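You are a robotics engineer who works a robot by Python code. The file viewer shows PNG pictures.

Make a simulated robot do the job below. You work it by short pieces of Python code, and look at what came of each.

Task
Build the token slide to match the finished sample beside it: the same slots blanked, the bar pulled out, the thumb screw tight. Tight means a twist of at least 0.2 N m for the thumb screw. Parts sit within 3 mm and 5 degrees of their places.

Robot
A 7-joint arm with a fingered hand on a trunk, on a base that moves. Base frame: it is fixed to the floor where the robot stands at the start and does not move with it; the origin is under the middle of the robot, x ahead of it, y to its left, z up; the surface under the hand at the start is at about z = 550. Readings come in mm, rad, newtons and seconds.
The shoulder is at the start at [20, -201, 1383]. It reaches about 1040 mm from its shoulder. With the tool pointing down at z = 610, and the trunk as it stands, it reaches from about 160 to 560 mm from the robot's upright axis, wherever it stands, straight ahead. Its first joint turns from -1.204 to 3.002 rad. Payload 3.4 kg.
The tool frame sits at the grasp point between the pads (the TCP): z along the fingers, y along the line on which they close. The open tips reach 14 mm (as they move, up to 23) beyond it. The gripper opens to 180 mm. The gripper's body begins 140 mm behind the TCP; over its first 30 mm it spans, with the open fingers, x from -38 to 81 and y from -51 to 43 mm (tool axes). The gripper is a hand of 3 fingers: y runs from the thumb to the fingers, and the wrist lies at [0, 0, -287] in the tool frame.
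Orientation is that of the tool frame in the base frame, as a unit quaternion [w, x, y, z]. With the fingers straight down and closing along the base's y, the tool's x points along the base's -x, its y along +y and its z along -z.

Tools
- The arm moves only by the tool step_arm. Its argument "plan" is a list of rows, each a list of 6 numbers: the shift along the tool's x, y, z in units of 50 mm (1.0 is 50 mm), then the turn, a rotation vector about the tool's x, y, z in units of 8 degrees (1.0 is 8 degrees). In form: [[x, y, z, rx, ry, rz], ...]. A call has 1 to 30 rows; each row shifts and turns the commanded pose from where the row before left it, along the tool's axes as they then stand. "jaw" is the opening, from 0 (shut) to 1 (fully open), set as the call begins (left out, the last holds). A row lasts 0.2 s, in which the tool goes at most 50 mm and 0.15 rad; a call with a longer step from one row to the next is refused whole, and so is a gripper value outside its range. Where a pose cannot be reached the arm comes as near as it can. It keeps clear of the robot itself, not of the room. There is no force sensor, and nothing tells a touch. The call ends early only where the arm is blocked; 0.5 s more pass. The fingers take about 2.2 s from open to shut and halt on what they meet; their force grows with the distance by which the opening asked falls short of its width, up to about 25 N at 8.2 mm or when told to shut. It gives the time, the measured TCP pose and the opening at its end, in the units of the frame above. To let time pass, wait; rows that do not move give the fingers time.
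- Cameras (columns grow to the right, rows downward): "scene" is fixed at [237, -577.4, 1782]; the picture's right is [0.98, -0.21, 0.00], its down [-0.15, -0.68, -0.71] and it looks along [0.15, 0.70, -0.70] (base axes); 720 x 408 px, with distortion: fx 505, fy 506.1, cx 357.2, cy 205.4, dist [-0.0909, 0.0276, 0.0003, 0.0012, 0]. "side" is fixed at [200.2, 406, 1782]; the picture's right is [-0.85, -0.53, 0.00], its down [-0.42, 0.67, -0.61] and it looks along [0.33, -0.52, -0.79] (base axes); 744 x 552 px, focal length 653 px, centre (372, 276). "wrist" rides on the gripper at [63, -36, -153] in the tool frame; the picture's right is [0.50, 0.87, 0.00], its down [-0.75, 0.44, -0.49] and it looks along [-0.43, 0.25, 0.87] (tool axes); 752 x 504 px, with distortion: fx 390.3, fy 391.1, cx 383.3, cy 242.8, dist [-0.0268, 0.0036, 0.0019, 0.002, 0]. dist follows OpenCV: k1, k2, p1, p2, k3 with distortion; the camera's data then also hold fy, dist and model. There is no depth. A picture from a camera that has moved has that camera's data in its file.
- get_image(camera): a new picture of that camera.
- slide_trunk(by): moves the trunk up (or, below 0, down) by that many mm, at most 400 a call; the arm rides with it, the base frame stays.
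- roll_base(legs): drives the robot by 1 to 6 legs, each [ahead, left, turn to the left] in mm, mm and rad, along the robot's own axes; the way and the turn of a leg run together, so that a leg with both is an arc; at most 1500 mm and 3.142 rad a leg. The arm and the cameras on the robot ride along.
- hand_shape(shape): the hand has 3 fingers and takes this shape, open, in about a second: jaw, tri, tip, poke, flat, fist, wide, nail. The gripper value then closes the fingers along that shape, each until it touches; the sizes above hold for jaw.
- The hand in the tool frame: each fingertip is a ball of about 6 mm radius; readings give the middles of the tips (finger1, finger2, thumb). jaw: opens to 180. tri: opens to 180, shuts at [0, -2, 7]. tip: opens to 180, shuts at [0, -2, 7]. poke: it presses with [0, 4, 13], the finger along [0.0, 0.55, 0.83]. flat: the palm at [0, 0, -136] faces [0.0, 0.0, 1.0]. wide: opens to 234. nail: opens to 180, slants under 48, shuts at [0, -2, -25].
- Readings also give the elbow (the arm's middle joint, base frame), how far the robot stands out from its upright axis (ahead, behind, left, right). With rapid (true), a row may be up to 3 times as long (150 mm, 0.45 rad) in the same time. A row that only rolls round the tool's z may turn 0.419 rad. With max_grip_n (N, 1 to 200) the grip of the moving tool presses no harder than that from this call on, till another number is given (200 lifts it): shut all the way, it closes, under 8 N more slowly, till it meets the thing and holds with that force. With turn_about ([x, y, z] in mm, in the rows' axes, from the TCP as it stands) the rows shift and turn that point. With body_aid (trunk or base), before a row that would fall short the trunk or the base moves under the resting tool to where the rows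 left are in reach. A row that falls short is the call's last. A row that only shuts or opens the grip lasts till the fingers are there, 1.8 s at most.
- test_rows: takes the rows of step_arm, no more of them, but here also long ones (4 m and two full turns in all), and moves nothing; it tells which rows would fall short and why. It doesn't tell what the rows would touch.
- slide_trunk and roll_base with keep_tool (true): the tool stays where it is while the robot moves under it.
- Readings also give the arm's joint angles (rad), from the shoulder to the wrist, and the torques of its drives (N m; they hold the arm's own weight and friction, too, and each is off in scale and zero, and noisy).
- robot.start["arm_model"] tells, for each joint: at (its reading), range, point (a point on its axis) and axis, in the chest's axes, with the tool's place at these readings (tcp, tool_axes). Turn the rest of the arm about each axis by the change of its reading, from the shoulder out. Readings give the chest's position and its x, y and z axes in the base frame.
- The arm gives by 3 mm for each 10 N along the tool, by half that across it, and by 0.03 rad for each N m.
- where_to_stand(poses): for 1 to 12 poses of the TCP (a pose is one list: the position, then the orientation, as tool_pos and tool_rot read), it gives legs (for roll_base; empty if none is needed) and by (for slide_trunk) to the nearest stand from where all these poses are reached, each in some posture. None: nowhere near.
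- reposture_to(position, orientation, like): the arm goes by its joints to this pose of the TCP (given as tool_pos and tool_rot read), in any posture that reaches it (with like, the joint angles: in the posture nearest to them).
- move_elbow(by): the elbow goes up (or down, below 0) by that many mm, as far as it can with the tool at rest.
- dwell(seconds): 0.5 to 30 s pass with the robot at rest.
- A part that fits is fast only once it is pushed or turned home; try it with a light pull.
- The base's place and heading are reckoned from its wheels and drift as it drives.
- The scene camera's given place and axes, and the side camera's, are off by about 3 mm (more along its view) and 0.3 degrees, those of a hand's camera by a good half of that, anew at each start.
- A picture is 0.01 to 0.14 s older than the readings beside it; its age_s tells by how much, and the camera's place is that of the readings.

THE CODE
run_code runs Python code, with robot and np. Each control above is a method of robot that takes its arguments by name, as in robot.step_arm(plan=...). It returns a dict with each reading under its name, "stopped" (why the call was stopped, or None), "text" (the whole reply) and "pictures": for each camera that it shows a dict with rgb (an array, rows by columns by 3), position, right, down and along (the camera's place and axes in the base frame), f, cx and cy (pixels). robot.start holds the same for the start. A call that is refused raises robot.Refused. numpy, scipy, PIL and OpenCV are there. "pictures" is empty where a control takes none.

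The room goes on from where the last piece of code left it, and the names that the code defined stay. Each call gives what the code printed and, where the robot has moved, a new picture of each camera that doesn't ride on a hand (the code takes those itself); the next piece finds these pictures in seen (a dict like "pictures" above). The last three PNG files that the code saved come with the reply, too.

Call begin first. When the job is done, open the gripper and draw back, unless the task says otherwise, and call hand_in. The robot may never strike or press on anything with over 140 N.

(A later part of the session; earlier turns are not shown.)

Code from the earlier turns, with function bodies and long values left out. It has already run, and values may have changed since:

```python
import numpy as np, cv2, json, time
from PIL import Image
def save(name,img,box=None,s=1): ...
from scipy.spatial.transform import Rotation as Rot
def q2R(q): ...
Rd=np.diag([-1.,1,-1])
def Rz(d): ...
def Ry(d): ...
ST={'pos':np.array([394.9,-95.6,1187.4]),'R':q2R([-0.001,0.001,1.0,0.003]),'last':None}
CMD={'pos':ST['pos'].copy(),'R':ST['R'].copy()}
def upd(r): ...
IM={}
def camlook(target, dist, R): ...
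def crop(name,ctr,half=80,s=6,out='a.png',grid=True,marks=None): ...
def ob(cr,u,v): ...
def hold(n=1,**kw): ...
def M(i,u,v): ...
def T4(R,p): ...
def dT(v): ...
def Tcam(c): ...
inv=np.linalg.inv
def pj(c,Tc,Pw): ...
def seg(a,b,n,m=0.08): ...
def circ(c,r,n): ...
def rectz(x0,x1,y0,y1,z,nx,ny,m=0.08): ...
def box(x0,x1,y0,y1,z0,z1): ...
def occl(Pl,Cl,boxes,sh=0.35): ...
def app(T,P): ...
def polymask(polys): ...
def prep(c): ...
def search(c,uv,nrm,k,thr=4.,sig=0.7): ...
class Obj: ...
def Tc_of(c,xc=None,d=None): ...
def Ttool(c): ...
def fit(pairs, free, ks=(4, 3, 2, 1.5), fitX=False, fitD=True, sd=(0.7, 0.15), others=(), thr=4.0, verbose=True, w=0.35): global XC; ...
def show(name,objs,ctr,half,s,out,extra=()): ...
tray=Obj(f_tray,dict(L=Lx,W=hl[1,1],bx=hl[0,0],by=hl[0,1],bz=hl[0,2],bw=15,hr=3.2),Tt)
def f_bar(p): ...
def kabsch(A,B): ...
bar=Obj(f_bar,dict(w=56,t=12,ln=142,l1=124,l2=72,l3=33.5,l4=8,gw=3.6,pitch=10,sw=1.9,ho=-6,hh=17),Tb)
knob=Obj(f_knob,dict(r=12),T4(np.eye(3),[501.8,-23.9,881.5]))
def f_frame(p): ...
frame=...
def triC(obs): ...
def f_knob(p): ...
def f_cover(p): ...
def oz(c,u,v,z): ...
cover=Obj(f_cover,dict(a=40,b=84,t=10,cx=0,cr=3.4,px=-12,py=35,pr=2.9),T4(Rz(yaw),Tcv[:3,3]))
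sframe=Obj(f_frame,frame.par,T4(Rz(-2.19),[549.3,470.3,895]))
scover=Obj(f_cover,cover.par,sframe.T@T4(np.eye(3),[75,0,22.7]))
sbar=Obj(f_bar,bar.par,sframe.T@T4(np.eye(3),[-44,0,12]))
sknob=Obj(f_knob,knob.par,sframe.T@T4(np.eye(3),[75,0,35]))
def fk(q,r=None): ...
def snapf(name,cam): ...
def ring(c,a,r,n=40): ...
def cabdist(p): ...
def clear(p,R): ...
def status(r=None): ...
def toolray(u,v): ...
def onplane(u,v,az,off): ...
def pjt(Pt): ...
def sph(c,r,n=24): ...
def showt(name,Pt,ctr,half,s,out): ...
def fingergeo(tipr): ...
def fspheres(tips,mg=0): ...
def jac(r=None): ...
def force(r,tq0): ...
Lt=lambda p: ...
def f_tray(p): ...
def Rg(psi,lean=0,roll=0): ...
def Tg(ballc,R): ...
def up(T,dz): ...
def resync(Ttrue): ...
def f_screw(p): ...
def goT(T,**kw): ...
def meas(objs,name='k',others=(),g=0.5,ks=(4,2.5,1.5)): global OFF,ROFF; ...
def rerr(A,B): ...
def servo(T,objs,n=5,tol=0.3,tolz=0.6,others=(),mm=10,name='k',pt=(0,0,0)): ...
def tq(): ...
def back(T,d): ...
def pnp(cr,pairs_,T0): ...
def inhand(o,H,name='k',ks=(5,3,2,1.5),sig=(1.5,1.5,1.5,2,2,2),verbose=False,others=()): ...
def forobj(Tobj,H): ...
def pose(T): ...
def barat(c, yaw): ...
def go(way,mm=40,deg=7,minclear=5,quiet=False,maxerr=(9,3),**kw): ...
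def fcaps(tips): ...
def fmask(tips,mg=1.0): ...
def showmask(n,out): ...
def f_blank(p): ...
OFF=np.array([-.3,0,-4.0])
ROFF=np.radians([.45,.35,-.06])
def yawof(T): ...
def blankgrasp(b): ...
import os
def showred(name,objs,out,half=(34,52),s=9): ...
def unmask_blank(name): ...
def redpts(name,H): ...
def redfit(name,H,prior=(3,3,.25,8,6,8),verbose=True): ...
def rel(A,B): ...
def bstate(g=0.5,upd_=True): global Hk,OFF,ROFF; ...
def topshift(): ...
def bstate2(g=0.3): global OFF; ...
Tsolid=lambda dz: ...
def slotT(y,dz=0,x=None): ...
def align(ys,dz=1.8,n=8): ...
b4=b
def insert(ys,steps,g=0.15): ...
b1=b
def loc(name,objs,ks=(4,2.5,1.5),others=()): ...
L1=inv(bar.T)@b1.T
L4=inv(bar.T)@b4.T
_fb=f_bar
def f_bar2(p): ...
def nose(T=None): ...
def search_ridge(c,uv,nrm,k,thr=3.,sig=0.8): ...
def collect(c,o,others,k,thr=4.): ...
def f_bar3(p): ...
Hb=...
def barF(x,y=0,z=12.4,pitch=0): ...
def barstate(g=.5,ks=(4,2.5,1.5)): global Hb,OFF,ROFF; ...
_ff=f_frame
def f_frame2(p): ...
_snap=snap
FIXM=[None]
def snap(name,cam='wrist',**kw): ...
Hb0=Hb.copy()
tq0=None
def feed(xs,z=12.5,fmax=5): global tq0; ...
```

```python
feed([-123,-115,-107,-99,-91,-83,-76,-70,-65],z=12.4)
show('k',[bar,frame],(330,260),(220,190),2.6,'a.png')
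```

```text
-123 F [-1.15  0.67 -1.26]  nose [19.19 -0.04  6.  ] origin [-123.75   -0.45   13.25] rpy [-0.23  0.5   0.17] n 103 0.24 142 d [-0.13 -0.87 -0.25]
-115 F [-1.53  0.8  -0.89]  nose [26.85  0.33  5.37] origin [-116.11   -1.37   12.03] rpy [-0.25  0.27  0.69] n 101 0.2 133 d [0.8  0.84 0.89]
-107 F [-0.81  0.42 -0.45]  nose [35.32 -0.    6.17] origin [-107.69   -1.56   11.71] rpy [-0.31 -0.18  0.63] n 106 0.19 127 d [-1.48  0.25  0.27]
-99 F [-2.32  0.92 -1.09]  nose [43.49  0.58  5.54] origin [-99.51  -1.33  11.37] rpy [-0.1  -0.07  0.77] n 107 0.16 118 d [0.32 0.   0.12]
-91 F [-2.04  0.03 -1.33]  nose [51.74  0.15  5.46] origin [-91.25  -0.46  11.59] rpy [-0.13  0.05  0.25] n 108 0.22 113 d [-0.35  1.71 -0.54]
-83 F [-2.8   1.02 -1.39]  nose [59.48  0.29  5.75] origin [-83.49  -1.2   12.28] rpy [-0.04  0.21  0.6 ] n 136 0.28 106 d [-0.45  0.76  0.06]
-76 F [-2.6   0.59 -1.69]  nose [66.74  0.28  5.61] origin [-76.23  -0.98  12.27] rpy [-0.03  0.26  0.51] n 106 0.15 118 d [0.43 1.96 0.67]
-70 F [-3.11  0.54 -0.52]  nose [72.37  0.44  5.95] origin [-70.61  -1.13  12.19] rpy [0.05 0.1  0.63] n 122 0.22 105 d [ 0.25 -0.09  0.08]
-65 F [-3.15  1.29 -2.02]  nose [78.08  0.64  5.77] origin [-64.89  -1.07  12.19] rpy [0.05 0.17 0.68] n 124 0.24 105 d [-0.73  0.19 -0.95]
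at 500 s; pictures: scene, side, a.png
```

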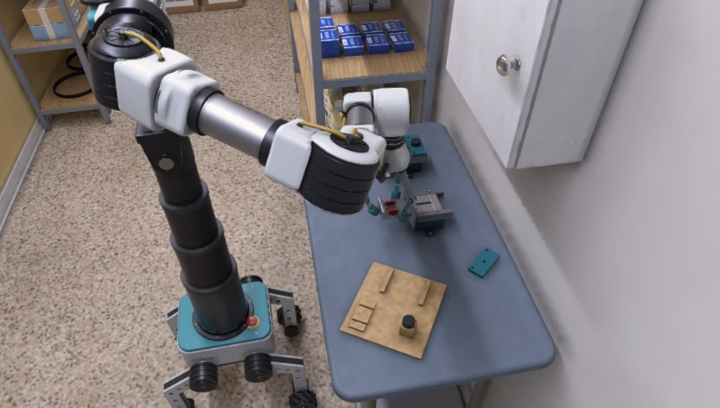

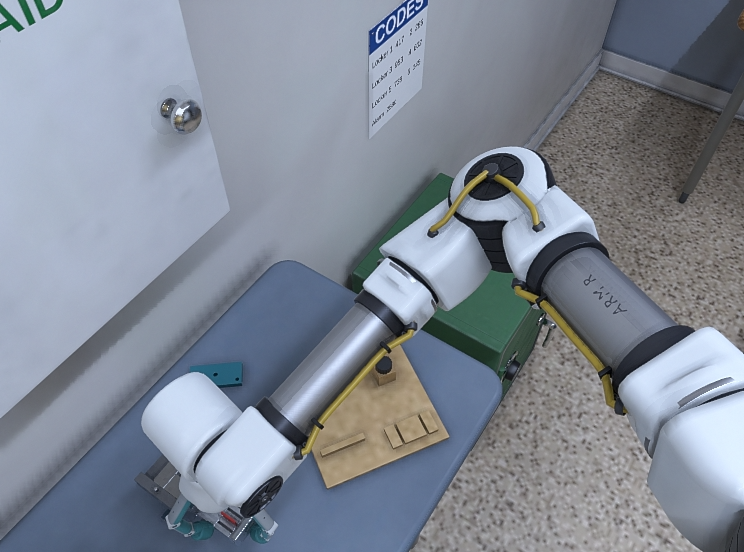

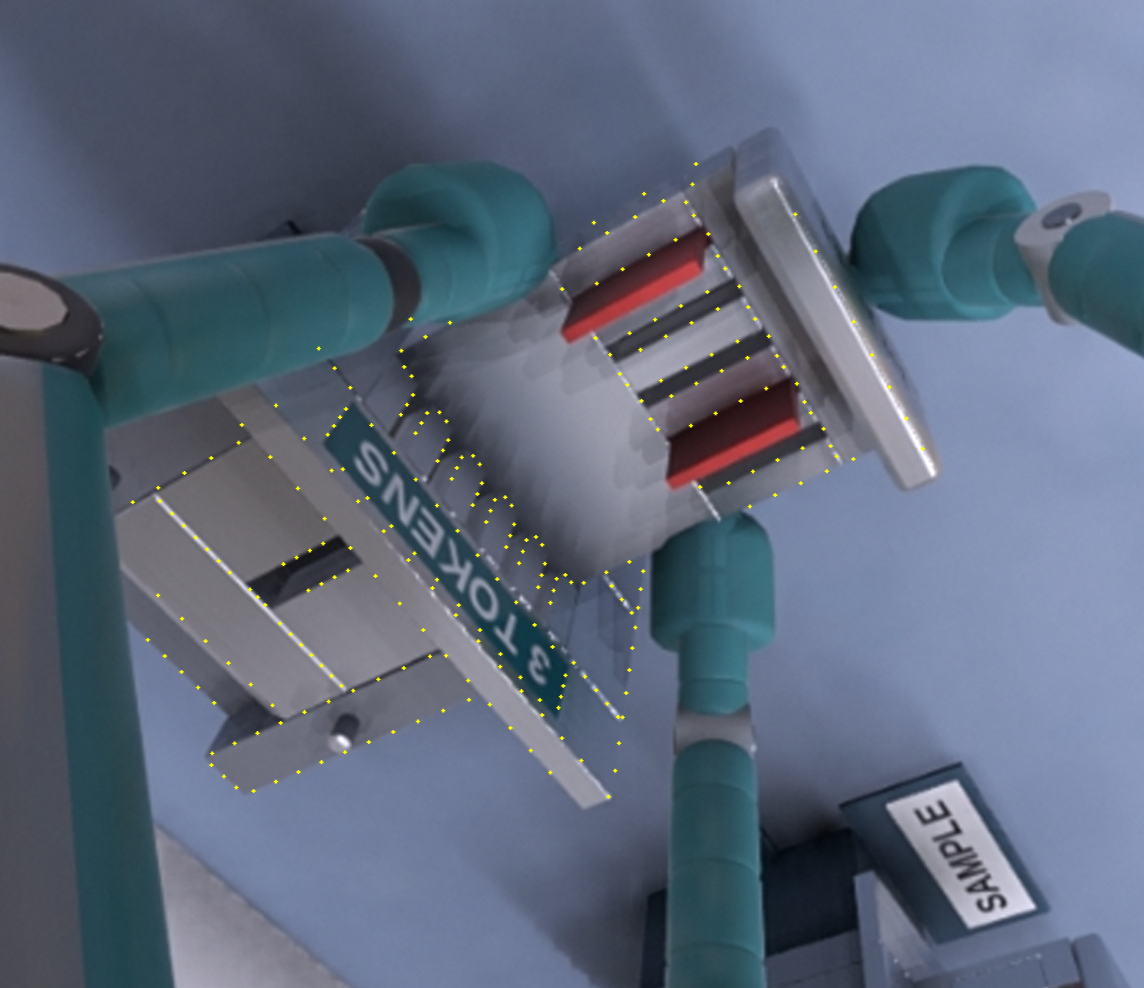

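```python
OFF[1]-=0.7
feed([-62.5,-60],z=12.4,fmax=6.5)
def barstate(g=.5,ks=(4,2.5,1.5),dx=0):
    global Hb,OFF,ROFF
    snap('k');c=IM['k'];Hb=Hb@T4(np.eye(3),[dx,0,0]);bar.T=Ttool(c)@Hb
    T_,n,m=loc('k',[frame],others=[bar],ks=ks);bar.T=T_@Hb
    best=None;T0=bar.T.copy()
    for s in((0,) if not dx else(-5,-2.5,0,2.5,5)):
        bar.T=T0@T4(np.eye(3),[s,0,0])
        rr=fit([('k',bar)],{bar:([2,1,1,1,1,1],{})},ks=(5,3,2,1.5),fitD=False,verbose=False,others=[frame]);sc_=(np.abs(rr)<.4).sum()
        if best is None or sc_>best[0]: best=(sc_,bar.T.copy())
    bar.T=best[1];Hb=inv(T_)@bar.T
    if g: OFF=OFF+g*(T_[:3,3]-CMD['pos']-OFF)
    L=inv(frame.T)@bar.T
    print('  nose',nose(L),'origin',L[:3,3],'rpy',rel(frame.T,bar.T)[3:],'n',n,round(m,2),best[0]);return L
r=hold(5,max_grip_n=21);print(r['fingertips']);L=barstate(0,dx=5);print('tips in bar',app(inv(Hb),np.array(r['fingertips'])).ravel())
show('k',[bar,frame],(330,260),(220,190),2.6,'a.png')
```

```text
-62.5 F [-2.1   0.14 -2.42]  nose [81.01  0.16  6.02] origin [-61.96  -0.55  12.68] rpy [0.01 0.27 0.28] n 120 0.25 106 d [ 0.1   0.99 -0.32]
-60 F [-2.96  0.14 -2.17]  nose [82.92  0.27  5.97] origin [-60.04  -0.65  12.77] rpy [0.06 0.32 0.37] n 120 0.27 107 d [ 0.53  0.31 -0.31]
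[[26.4, 14.5, 6.9], [-32.2, 16.9, 6.6], [0.0, -36.1, 6.5]]
  nose [84.01  0.9   5.78] origin [-58.94  -0.07  12.69] rpy [-0.02  0.36  0.39] n 119 0.26 99
tips in bar [-12.36  -1.14  -4.3   36.91  30.6   -2.05  35.98 -31.4   -1.97]
at 503 s; pictures: scene, side, a.png
```

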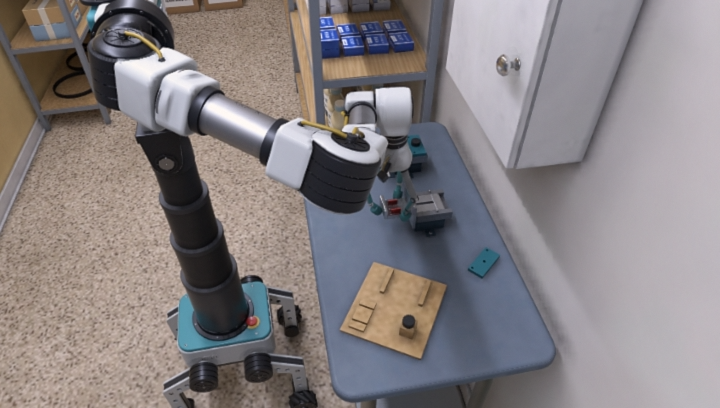

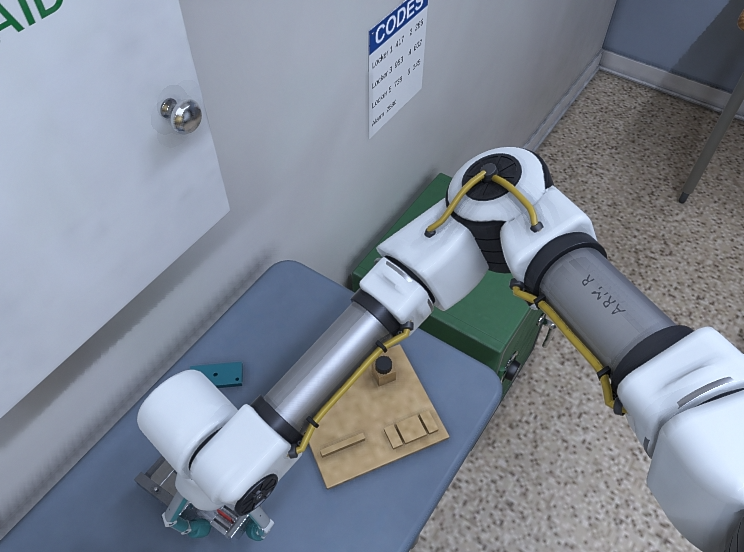

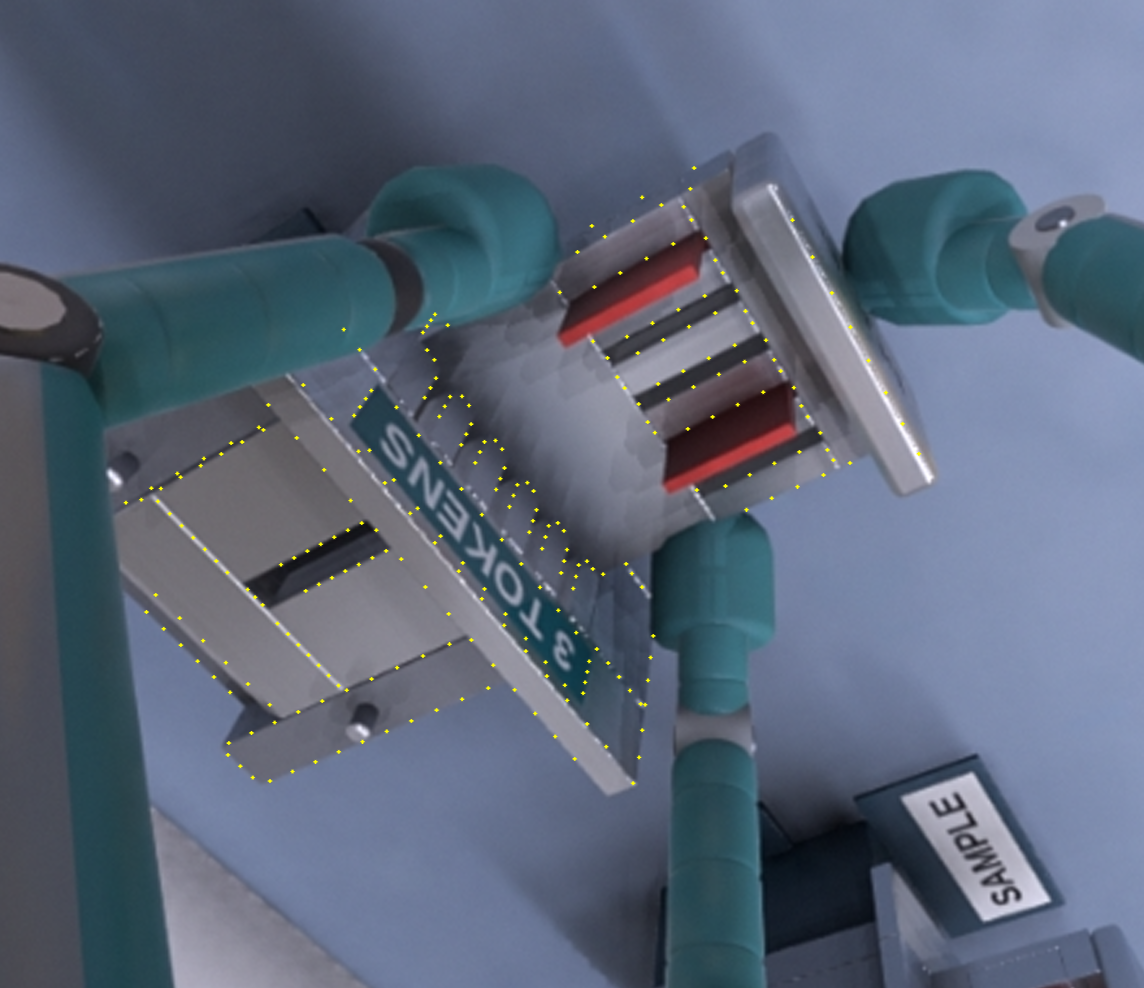

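```python
Hb0=Hb0@T4(np.eye(3),[1.3,0,0])
feed([-57.5,-56],z=12.3,fmax=6)
r=hold(3,max_grip_n=4);L=barstate(0)
xd=frame.T[:3,0]
r=go((CMD['pos']-2*xd,CMD['R']),jaw=0.43,quiet=True);r=hold(2);print(r['fingertips']);Hb=inv(T4(ST['R'],ST['pos']))@bar.T;L=barstate(0,dx=.01)
Tbar=bar.T.copy();GB3=Tg([3,0,-5],Rz(30)@Rd)
Tb=frame.T@T4(np.eye(3),[L[0,3],0,12.1])@GB3
goT(Tb,mm=5,quiet=True);hold(2);Hb=inv(Tb)@Tbar;L=barstate(.5,dx=.01)
show('k',[bar,frame],(330,260),(220,190),2.6,'a.png')
```

```text
-57.5 F [-3.17 -0.37 -0.25]  nose [85.03  0.83  5.8 ] origin [-57.96  -0.08  12.07] rpy [-0.06  0.11  0.37] n 119 0.24 103
-56 F [-3.05  2.15 -2.3 ]  nose [86.85  0.06  6.26] origin [-56.13  -0.81  12.58] rpy [-0.09  0.13  0.35] n 117 0.34 98
  nose [86.79  0.43  6.32] origin [-56.19  -1.08  12.6 ] rpy [0.04 0.11 0.61] n 122 0.31 102
[[38.8, 22.4, 7.1], [-39.0, 22.6, 8.5], [-0.5, -45.0, 6.4]]
  nose [86.65  0.37  6.43] origin [-56.33  -1.14  12.87] rpy [-0.08  0.18  0.61] n 118 0.25 112
  nose [87.05  0.71  5.8 ] origin [-55.93  -0.87  12.1 ] rpy [-0.12  0.12  0.63] n 111 0.21 102
at 509 s; pictures: scene, side, a.png
```

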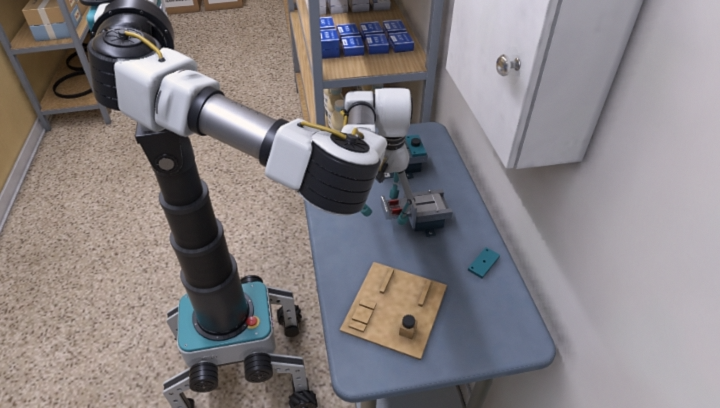

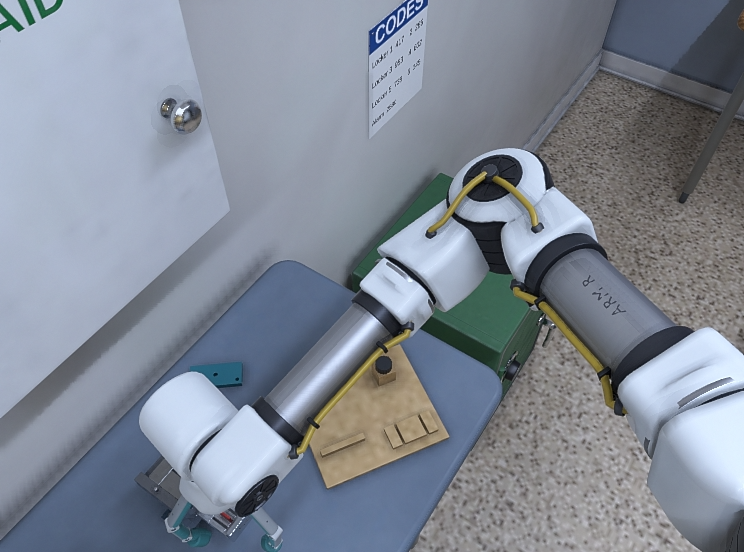

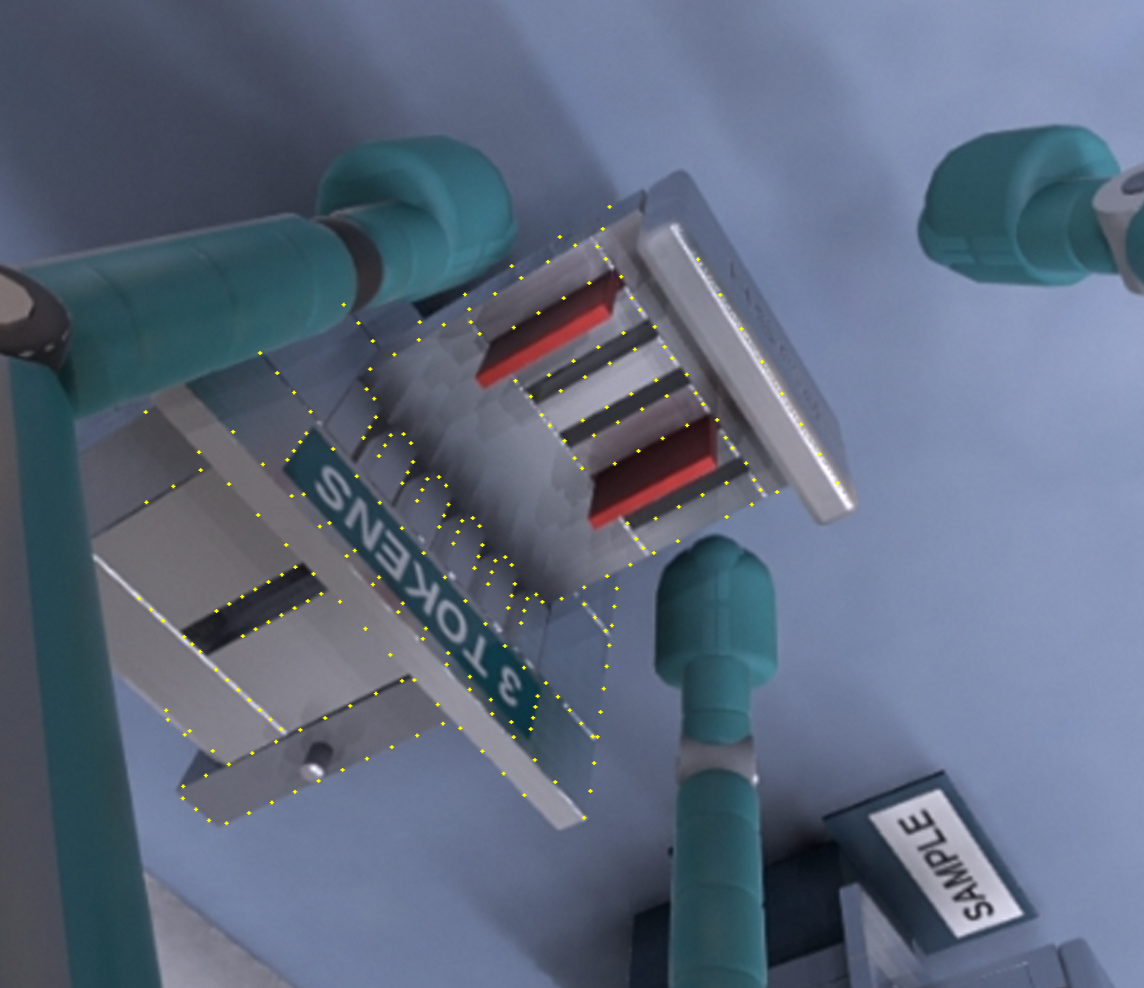

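```python
for i in range(6):
    r=hold(6,jaw=0.0,max_grip_n=6);print(r['t'],r['fingertips'])
    if i>0 and abs(r['fingertips'][0][0]-last)<0.8: break
    last=r['fingertips'][0][0]
L=barstate(0,dx=.01);print('tips in bar',app(inv(Hb),np.array(r['fingertips'])).ravel())
tq0=tq()
for i in range(12):
    ex=-44.2-L[0,3]
    if abs(ex)<0.35: break
    st=np.clip(ex*0.85,-2,4) if abs(ex)>1 else ex*.9
    r=go((CMD['pos']+st*xd+(0.25*frame.T[:3,1] if i<2 else 0),CMD['R']),quiet=True);r=hold(2);f=force(r,tq0);print('F',f,end='');L=barstate(0)
    if f[0]<-7: break
show('k',[bar,frame],(330,260),(220,190),2.6,'a.png')
```

```text
511.1 [[12.2, 7.2, 6.8], [-31.8, 19.3, 7.5], [-0.4, -39.1, 6.5]]
512.4 [[11.6, 7.2, 6.6], [-31.1, 17.7, 7.5], [0.0, -37.6, 7.2]]
  nose [89.13  0.64  5.9 ] origin [-53.84  -0.83  12.31] rpy [0.05 0.16 0.58] n 116 0.24 87
tips in bar [-12.6    1.12  -4.82  19.42  31.26  -5.59  19.53 -32.19  -5.36]
F [ 0.1   0.18 -0.24]  nose [93.07  0.18  6.09] origin [-49.91  -0.23  12.4 ] rpy [-0.04  0.12  0.17] n 108 0.25 93
F [ 0.12  0.99 -0.08]  nose [97.11 -0.45  6.03] origin [-45.89  -0.47  12.11] rpy [-0.28  0.03  0.02] n 128 0.29 101
F [-0.16  0.13 -0.51]  nose [98.14 -0.47  6.26] origin [-44.85  -0.72  12.54] rpy [-0.31  0.11  0.11] n 123 0.3 106
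F [ 0.1   0.21 -0.84]  nose [99.74 -0.49  5.94] origin [-43.24  -0.47  12.43] rpy [-0.32  0.2   0.01] n 122 0.28 99
F [ 1.16  0.02 -0.16]  nose [99.46 -0.44  6.08] origin [-43.53  -0.29  12.26] rpy [-0.26  0.07 -0.05] n 129 0.31 109
F [ 1.06  0.38 -0.12]  nose [99.41 -0.47  6.08] origin [-43.58  -0.28  12.24] rpy [-0.24  0.06 -0.07] n 127 0.3 108
F [1.46 0.87 0.25]  nose [98.15 -0.51  6.25] origin [-44.84  -0.48  12.3 ] rpy [-0.35  0.02  0.  ] n 123 0.28 108
F [-0.1  -0.13 -0.24]  nose [98.08 -0.47  6.21] origin [-44.91  -0.21  12.48] rpy [-0.35  0.11 -0.09] n 115 0.28 106
F [ 0.05  0.23 -0.56]  nose [98.16 -0.46  6.17] origin [-44.83  -0.07  12.4 ] rpy [-0.37  0.09 -0.14] n 118 0.28 107
F [ 0.13 -0.09  0.97]  nose [99.69 -0.59  6.21] origin [-43.3    0.16  12.36] rpy [-0.28  0.06 -0.29] n 112 0.3 104
F [ 0.77 -0.44  1.41]  nose [99.53 -0.52  6.14] origin [-43.45   0.36  12.38] rpy [-0.26  0.1  -0.34] n 121 0.27 108
F [ 0.76 -0.35  1.13]  nose [99.46 -0.6   6.05] origin [-43.53   0.37  12.19] rpy [-0.33  0.05 -0.38] n 118 0.32 104
at 524 s; pictures: scene, side, a.png
```

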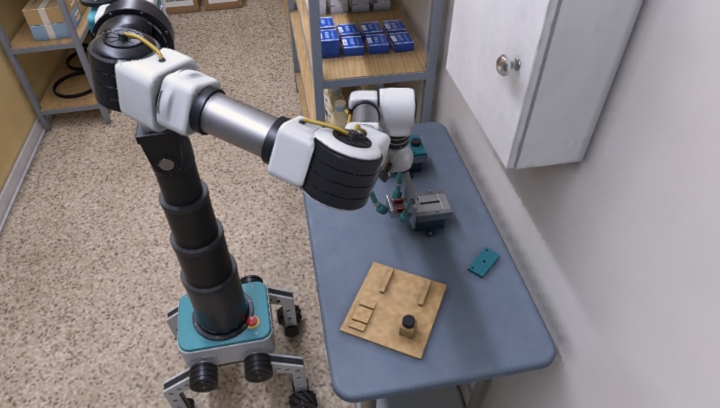

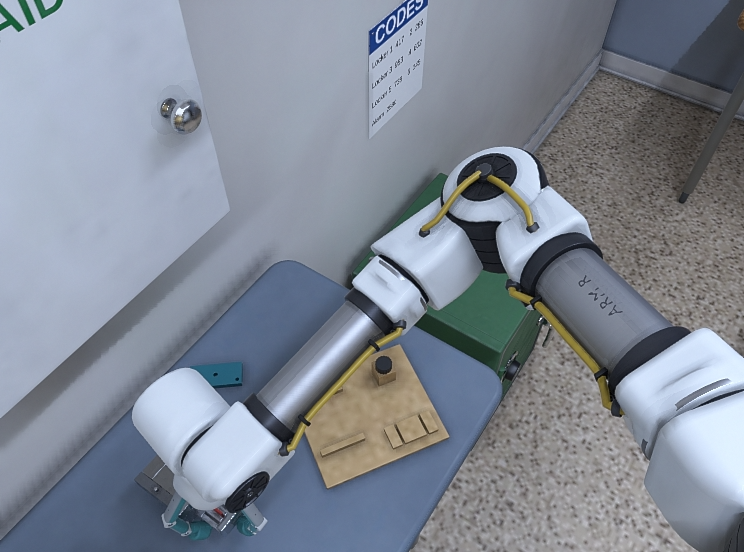

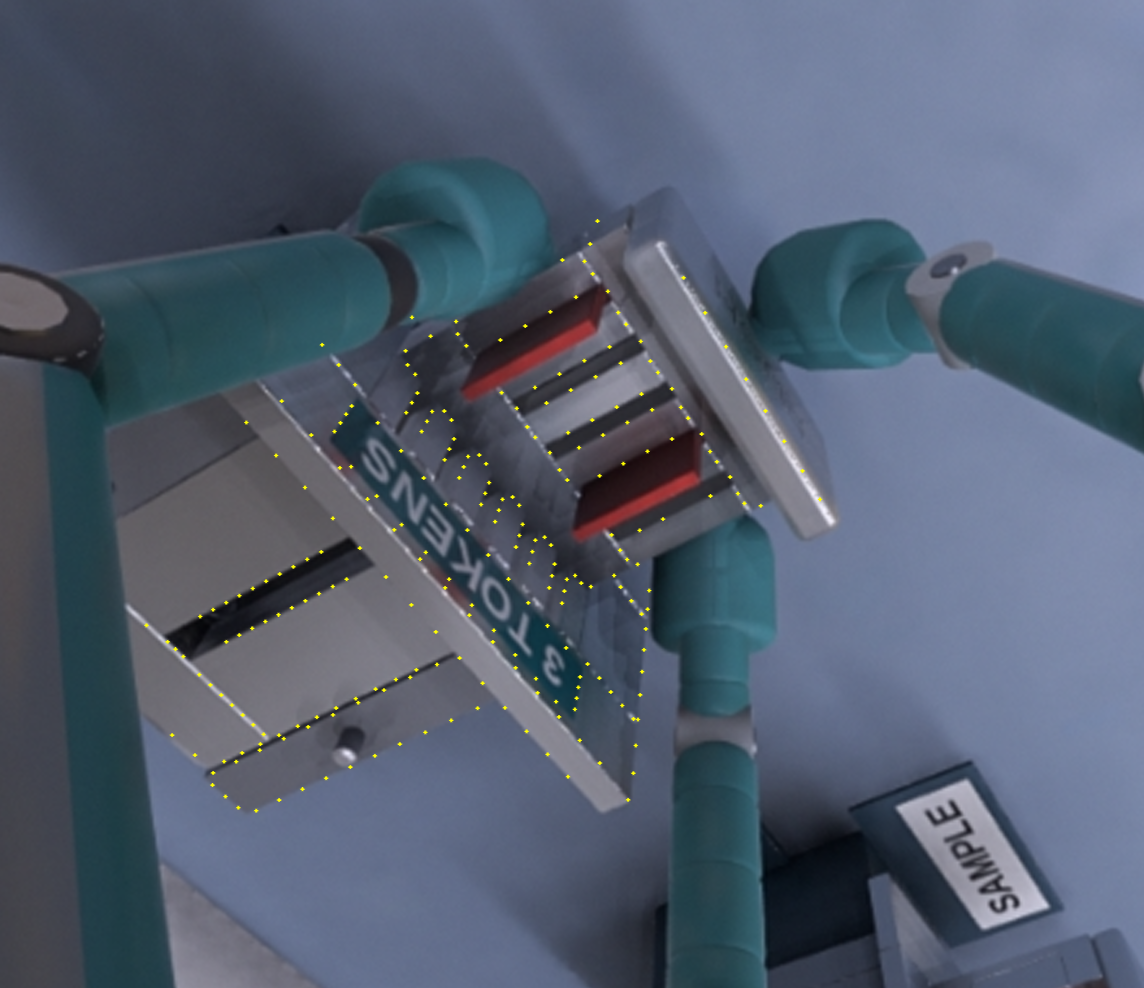

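```python
r=hold(3,jaw=0.42);print(r['fingertips'])
go((CMD['pos']-6*xd,CMD['R']),quiet=True);go((CMD['pos']-6*xd+[0,0,70],CMD['R']),mm=12,quiet=True)
FIXM[0]=None
r=robot.hand_shape(shape='jaw');upd(r);hold(1,max_grip_n=200)
goT(T4(Rz(-32)@Rd,[497,249,985]),deg=8,quiet=True);hold(2);snap('z0')
goT(T4(Rz(-85)@Rd,[520,295,985]),deg=8,quiet=True);hold(2);snap('z1')
goT(T4(Rz(20)@Rd,[520,205,985]),deg=8);hold(2);snap('z2')
bar.T=frame.T@T4(np.eye(3),[-43.5,0,12.1]);b1.T=bar.T@L1;b4.T=bar.T@L4
fit([(n,o) for n in('z0','z1','z2') for o in(bar,frame,b1,b4)],{bar:([2,1,.5,.3,.3,1],{}),b1:([1,1,1,3,2,1],{}),b4:([1,1,1,3,2,1],{})},ks=(4,3,2,1.5),sd=(.6,.1))
print(rel(frame.T,bar.T),rel(frame.T,b1.T),rel(frame.T,b4.T),sep='\n')
show('z0',[bar,frame,b1,b4],app(frame.T,np.array([[20,0,20.]]))[0],(110,130),4,'a.png')
```

```text
[[38.3, 21.1, 7.1], [-39.5, 22.0, 7.5], [-0.1, -44.3, 7.5]]
t 538.2 pos [519.6 205.  984.4] err [ 1.13 -2.66 -5.43] rerr [0.06 0.26 0.03] w 179.4 q [ 1.46  0.83 -1.75  2.    1.39 -1.37 -0.72] elb [ 300.  -78. 1351.] stop None
n 828 med|r| 0.166
 pose [498.3  251.69 906.87] rpy [-0.01 -0.08 -2.55] sig [0.08 0.09 0.22 0.2  0.1  0.07]
 pose [518.36 230.17 919.95] rpy [-0.98 -0.14 -2.41] sig [1. 1. 1. 3. 2. 1.]
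 pose [518.89 260.71 920.19] rpy [ 0.59  0.06 -1.96] sig [1. 1. 1. 3. 2. 1.]
[-43.46   0.61  12.    -0.03  -0.06  -0.45]
[-22.61 -20.16  25.07  -1.    -0.12  -0.31]
[-23.21  10.38  25.3    0.56   0.08   0.14]
at 539 s; pictures: scene, side, a.png
```

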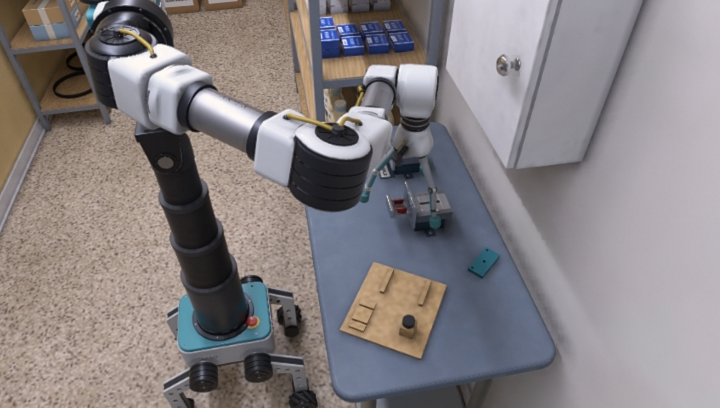

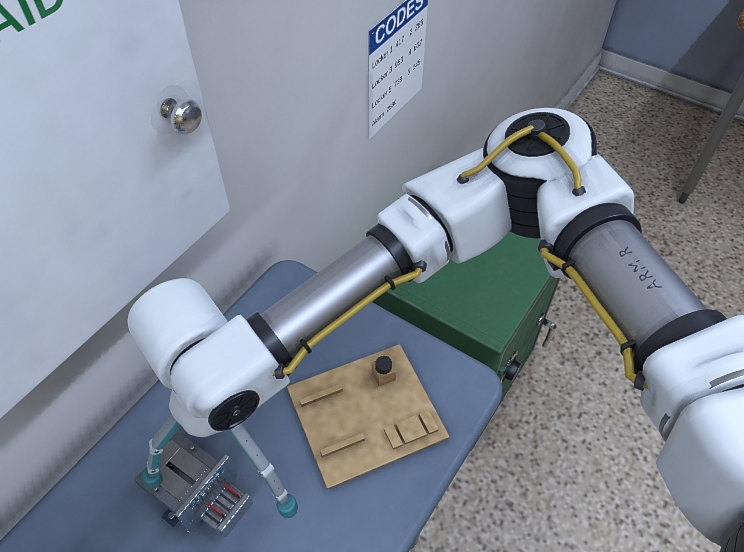

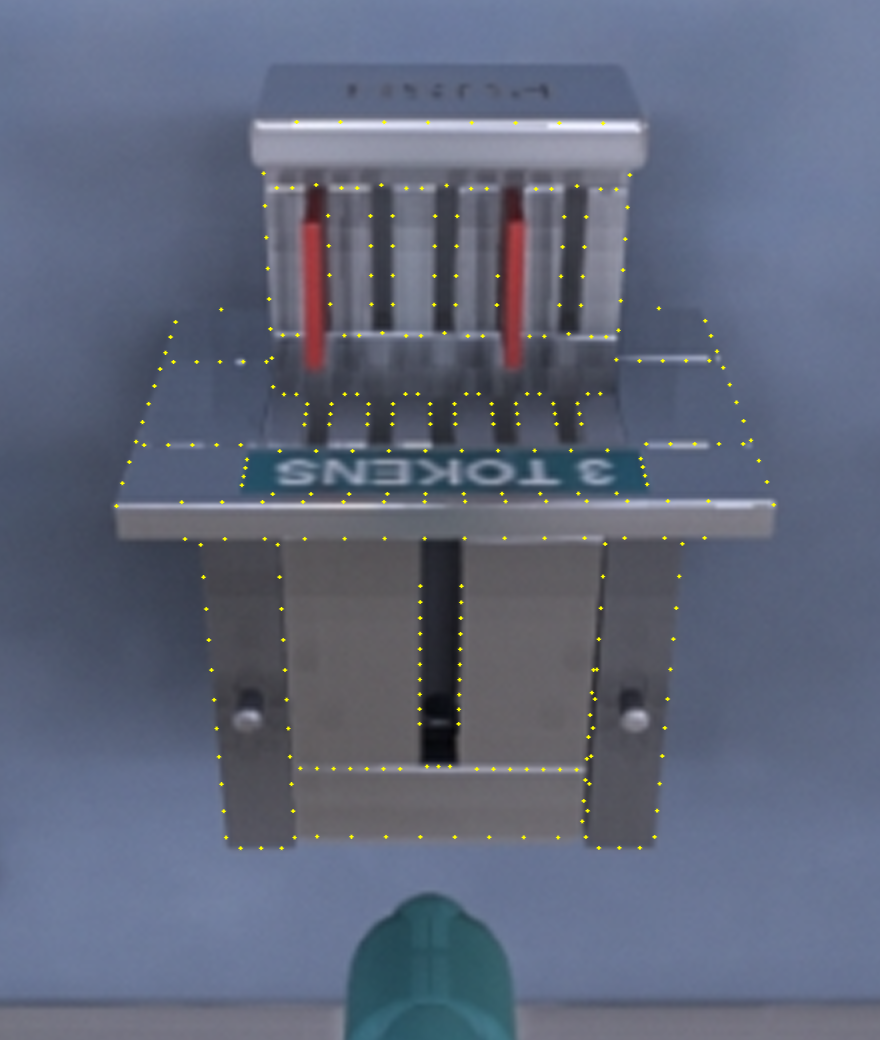

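```python
def armclear(r=None):
    r=r or ST['last'];pts,axs,T=fk(r['joint angles'],r)
    Tt_=T4(q2R(r['tool_rot']),r['tool_pos']);W=app(Tt_,np.array([[0,0,-287.]]))[0];a6=axs[5];E=np.array(r['elbow']);fd=(E-W)/np.linalg.norm(E-W)
    P_=[ring(W+a6*s,a6,40,36) for s in(-40,0,30)]+[ring(W+a6*37,a6,35,36)]+[ring(W+a6*s,a6,38,36) for s in(-60,-87)]
    for d in np.arange(20,300,20): P_+=[ring(W+fd*d-a6*(50 if d<70 else 10),fd,48 if d<70 else 42,24)]
    for z in(-240,-215,-190): P_+=[ring(app(Tt_,np.array([[0,0,z]]))[0],Tt_[:3,2],38,24)]
    P_=np.vstack(P_);d=np.array([cabdist(p) for p in P_])
    return round(d.min(),1),P_[d.argmin()].round(),'slope',np.degrees(np.arcsin(fd[2])).round(1),'az',np.degrees(np.arctan2(-fd[1],-fd[0])).round(1)
goT(T4(Rg(-52),[510,120,985]),deg=8,jaw=0.44)
r=robot.slide_trunk(by=-200,keep_tool=True);upd(r);status();print(r['trunk travel left (down, up)'],armclear())
goT(T4(Rg(-52,10),[570,105,925]),mm=20,deg=4);print(armclear())
snap('c0');T_=meas([frame,bar,tray],name='c0',g=.7,others=[frame,bar,knob]);print(ST['n'],T_[:3,3]-CMD['pos'])
cover.T[2,3]=848.4
fit([('c0',cover)],{cover:([3,3,.3,.05,.05,2],{})},ks=(4,3,2,1.5),fitD=False)
show('c0',[cover,frame,tray],(376,252),(376,252),1.6,'a.png')
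```

```text
t 541.9 pos [510.3 121.4 984. ] err [ 1.83 -1.26 -5.83] rerr [ 0.23  0.11 -0.19] w 78.7 q [ 1.37  1.01 -1.64  2.02  1.36 -1.41  0.9 ] elb [ 244. -126. 1336.] stop None
t 545.4 pos [510.8 121.3 986. ] err [ 2.33 -1.36 -3.83] rerr [ 0.16  0.02 -0.19] w 78.7 q [ 1.73  1.06 -1.42  2.12  1.72 -1.74  0.95] elb [ 254. -138. 1212.] stop None
[-294.0, 249.0] (np.float64(78.7), array([ 559.,  134., 1275.]), 'slope', np.float64(-9.6), 'az', np.float64(45.3))
t 546.9 pos [569.6 106.3 924.7] err [ 1.13 -1.36 -5.13] rerr [ 0.16  0.55 -0.42] w 78.7 q [ 1.63  0.97 -1.51  2.05  1.42 -1.69  0.93] elb [ 283. -113. 1183.] stop None
(np.float64(48.1), array([ 590.,  156., 1202.]), 'slope', np.float64(-3.9), 'az', np.float64(45.0))
(124, np.float64(0.32)) [ 1.13 -1.17 -5.11]
n 114 med|r| 0.096
 pose [685.68  84.8  848.51] rpy [ -0.01   0.01 -52.14] sig [0.21 0.12 0.25 0.05 0.05 0.18]
at 547 s; pictures: scene, side, a.png
```

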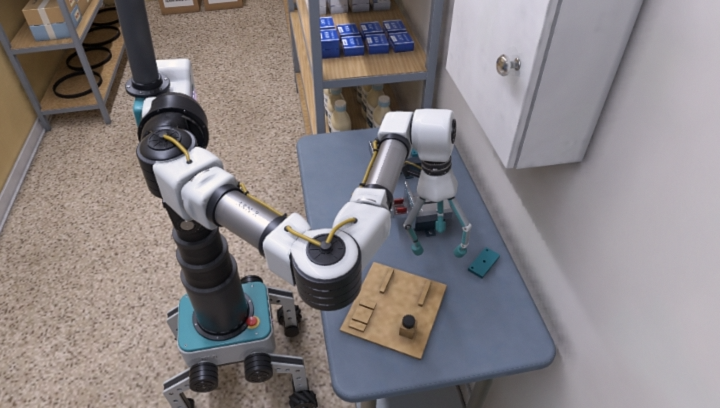

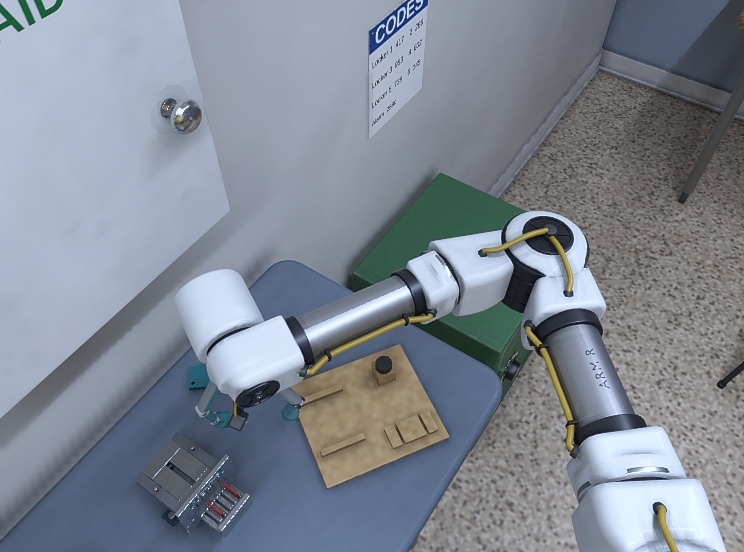

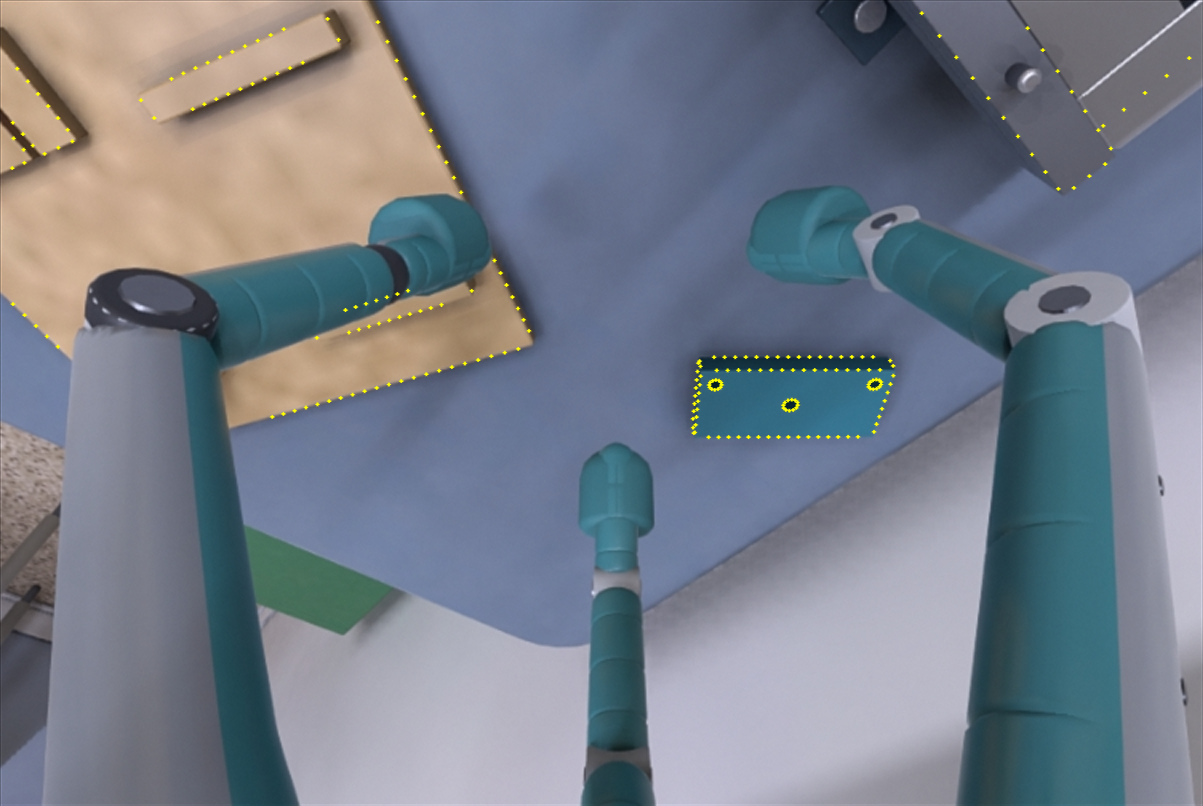

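```python
status()
```

```text
t 546.9 pos [569.6 106.3 924.7] err [ 1.13 -1.36 -5.13] rerr [ 0.16  0.55 -0.42] w 78.7 q [ 1.63  0.97 -1.51  2.05  1.42 -1.69  0.93] elb [ 283. -113. 1183.] stop None
at 547 s; pictures: none, as the robot has not moved
```

```python
c=snap('a0');Image.fromarray(c['rgb']).save('w.png')
c=snap('a0s','side');Image.fromarray(c['rgb']).save('s.png')
c=snap('a0c','scene');Image.fromarray(c['rgb']).save('c.png')
print(ST['last'].keys())
print(ST['last']['text'])
```

```text
dict_keys(['stopped', 'text', 't', 'tool_pos', 'tool_rot', 'gripper_width', 'shape', 'fingertips', 'joint angles', 'joint torques', 'elbow', "joints allow a turn about the tool's z of", 'trunk travel left (down, up)', 'robot x, y, heading', 'stands out', 'chest position', 'chest axes', 'pictures'])
t: 546.9
tool_pos: [569.6, 106.3, 924.7]
tool_rot: [0.083, 0.657, 0.749, -0.018]
gripper_width: 78.7
shape: jaw
fingertips: [[39.7, 23.4, 7.2], [-39.9, 22.9, 7.2], [0.1, -46.6, 7.2]]
joint angles: [1.628, 0.972, -1.515, 2.049, 1.421, -1.686, 0.932]
joint torques: [21.03, -0.39, 6.14, 0.47, -0.69, 0.09, 0.1]
elbow: [283.2, -112.6, 1183.0]
joints allow a turn about the tool's z of: [2.094, -3.84]
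trunk travel left (down, up): [-294.0, 249.0]
robot x, y, heading: [-1.8, 388.2, -0.002]
stands out: [621.0, 261.0, 248.0, 578.0]
chest position: [22.6, 379.4, 1189.8]
chest axes: [[0.9969, -0.0001, -0.0787], [0.0004, 1.0, 0.0046], [0.0787, -0.0047, 0.9969]]
at 547 s; pictures: w.png, s.png, c.png
```

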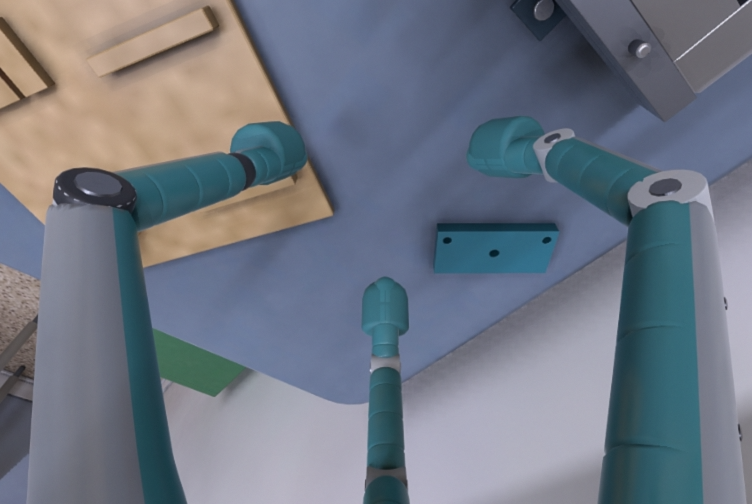

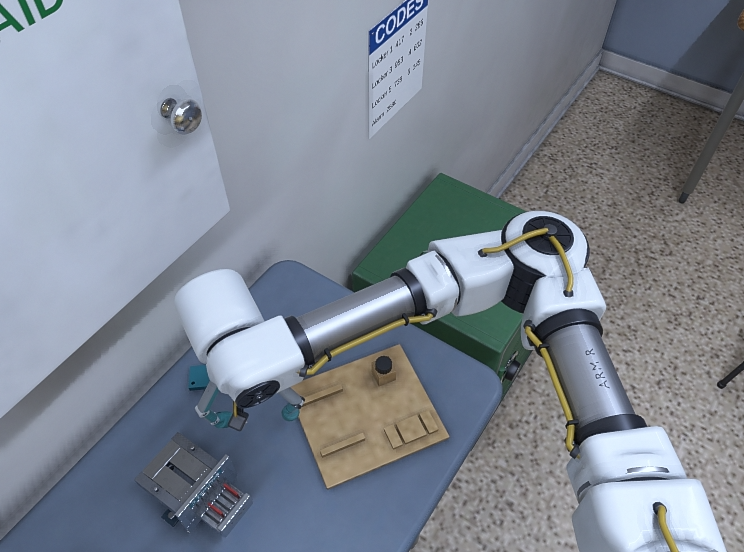

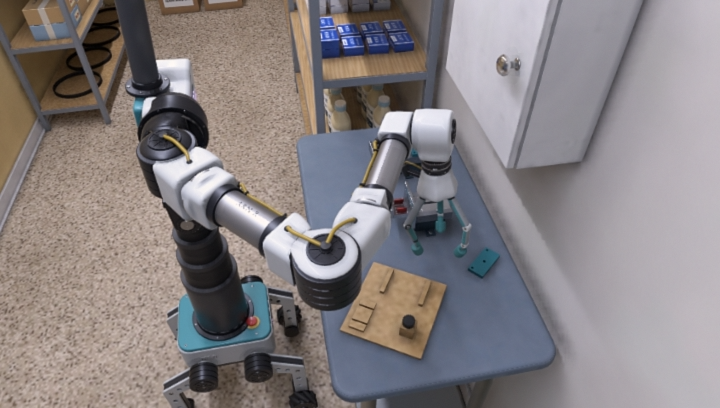

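```python
print(cover.T.round(2), cover.par)
T_=meas([cover,frame],'a0',g=0.5);print(T_[:3,3],ST['n'],OFF,np.degrees(ROFF))
R10=Rg(-52.1,10)
goT(T4(R10,[585,104,885]),mm=20);print(armclear())
goT(T4(R10,[590,104,868]),mm=10);print(armclear())
T_=meas([cover,frame],'a1',g=0.7);print(T_[:3,3],ST['n'],OFF,np.degrees(ROFF))
show('a1',[cover,frame],(376,252),(376,252),1,'w.png')
```

```text
[[  0.61   0.79   0.   685.68]
 [ -0.79   0.61  -0.    84.8 ]
 [ -0.    -0.     1.   848.51]
 [  0.     0.     0.     1.  ]] {'a': np.float64(39.79335401568283), 'b': np.float64(84.02108042495423), 't': np.float64(9.50006735833484), 'cx': np.float64(0.09801146166819227), 'cr': np.float64(3.2658562157263433), 'px': np.float64(-11.807588658117528), 'py': np.float64(35.136422515390485), 'pr': np.float64(2.757239722998241)}
[569.6  106.3  924.64] (134, np.float64(0.13)) [ 1.19 -1.48 -5.11] [ 0.12  0.51 -0.21]
t 548.0 pos [585.3 102.7 884.5] err [ 1.49 -2.78 -5.61] rerr [0.22 0.36 0.04] w 78.7 q [ 1.56  0.95 -1.54  2.    1.34 -1.62  0.9 ] elb [ 290. -111. 1168.] stop None
(np.float64(40.2), array([ 600.,  153., 1186.]), 'slope', np.float64(0.2), 'az', np.float64(43.7))
t 548.9 pos [588.7 104.4 868.9] err [-0.11 -1.08 -4.21] rerr [0.22 0.36 0.04] w 78.7 q [ 1.53  0.95 -1.55  1.98  1.31 -1.59  0.9 ] elb [ 287. -109. 1162.] stop None
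(np.float64(43.2), array([ 599.,  149., 1181.]), 'slope', np.float64(1.7), 'az', np.float64(43.0))
[590.08 103.06 868.77] (112, np.float64(0.15)) [ 1.24 -2.14 -4.57] [ 0.14  0.46 -0.14]
at 549 s; pictures: scene, side, w.png
```

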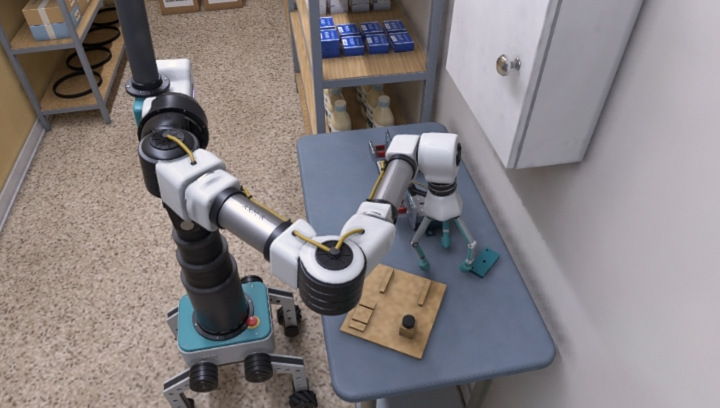

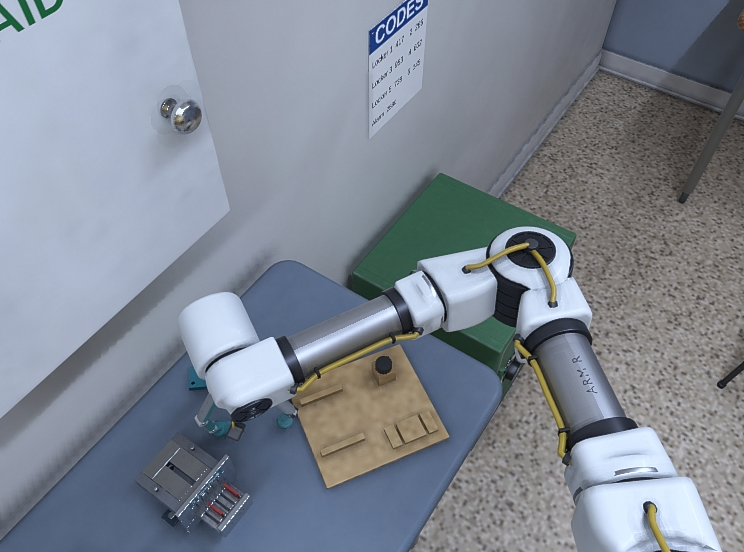

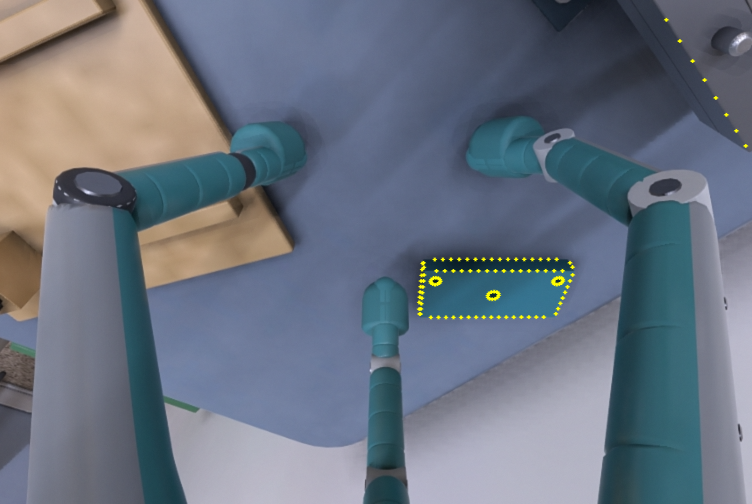

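```python
def armpts(r=None):
    r=r or ST['last'];pts,axs,T=fk(r['joint angles'],r)
    Tt_=T4(q2R(r['tool_rot']),r['tool_pos']);W=app(Tt_,np.array([[0,0,-287.]]))[0];a6=axs[5];E=np.array(r['elbow']);fd=(E-W)/np.linalg.norm(E-W)
    P_=[ring(W+a6*s,a6,40,36) for s in(-40,0,30)]+[ring(W+a6*37,a6,35,36)]+[ring(W+a6*s,a6,38,36) for s in(-60,-87)]
    for d in np.arange(20,300,20): P_+=[ring(W+fd*d-a6*(50 if d<70 else 10),fd,48 if d<70 else 42,24)]
    return W,a6,fd,P_
W,a6,fd,P_=armpts();print(W,a6,fd);print([round(p[:,2].max()) for p in P_])
c=snap('s','side');d=snap('c','scene')
ex=np.vstack(P_[:10])
show('s',[],W,(110,90),4,'a.png',extra=ex);show('c',[],W,(90,70),5,'b.png',extra=ex)
```

```text
[ 557.18  143.08 1151.53] [ 0.85 -0.5   0.17] [-0.73 -0.68  0.03]
[1184, 1191, 1196, 1192, 1179, 1174, 1192, 1192, 1193, 1194, 1195, 1195, 1196, 1196, 1197, 1198, 1198, 1199, 1199, 1200]
at 549 s; pictures: a.png, b.png
```

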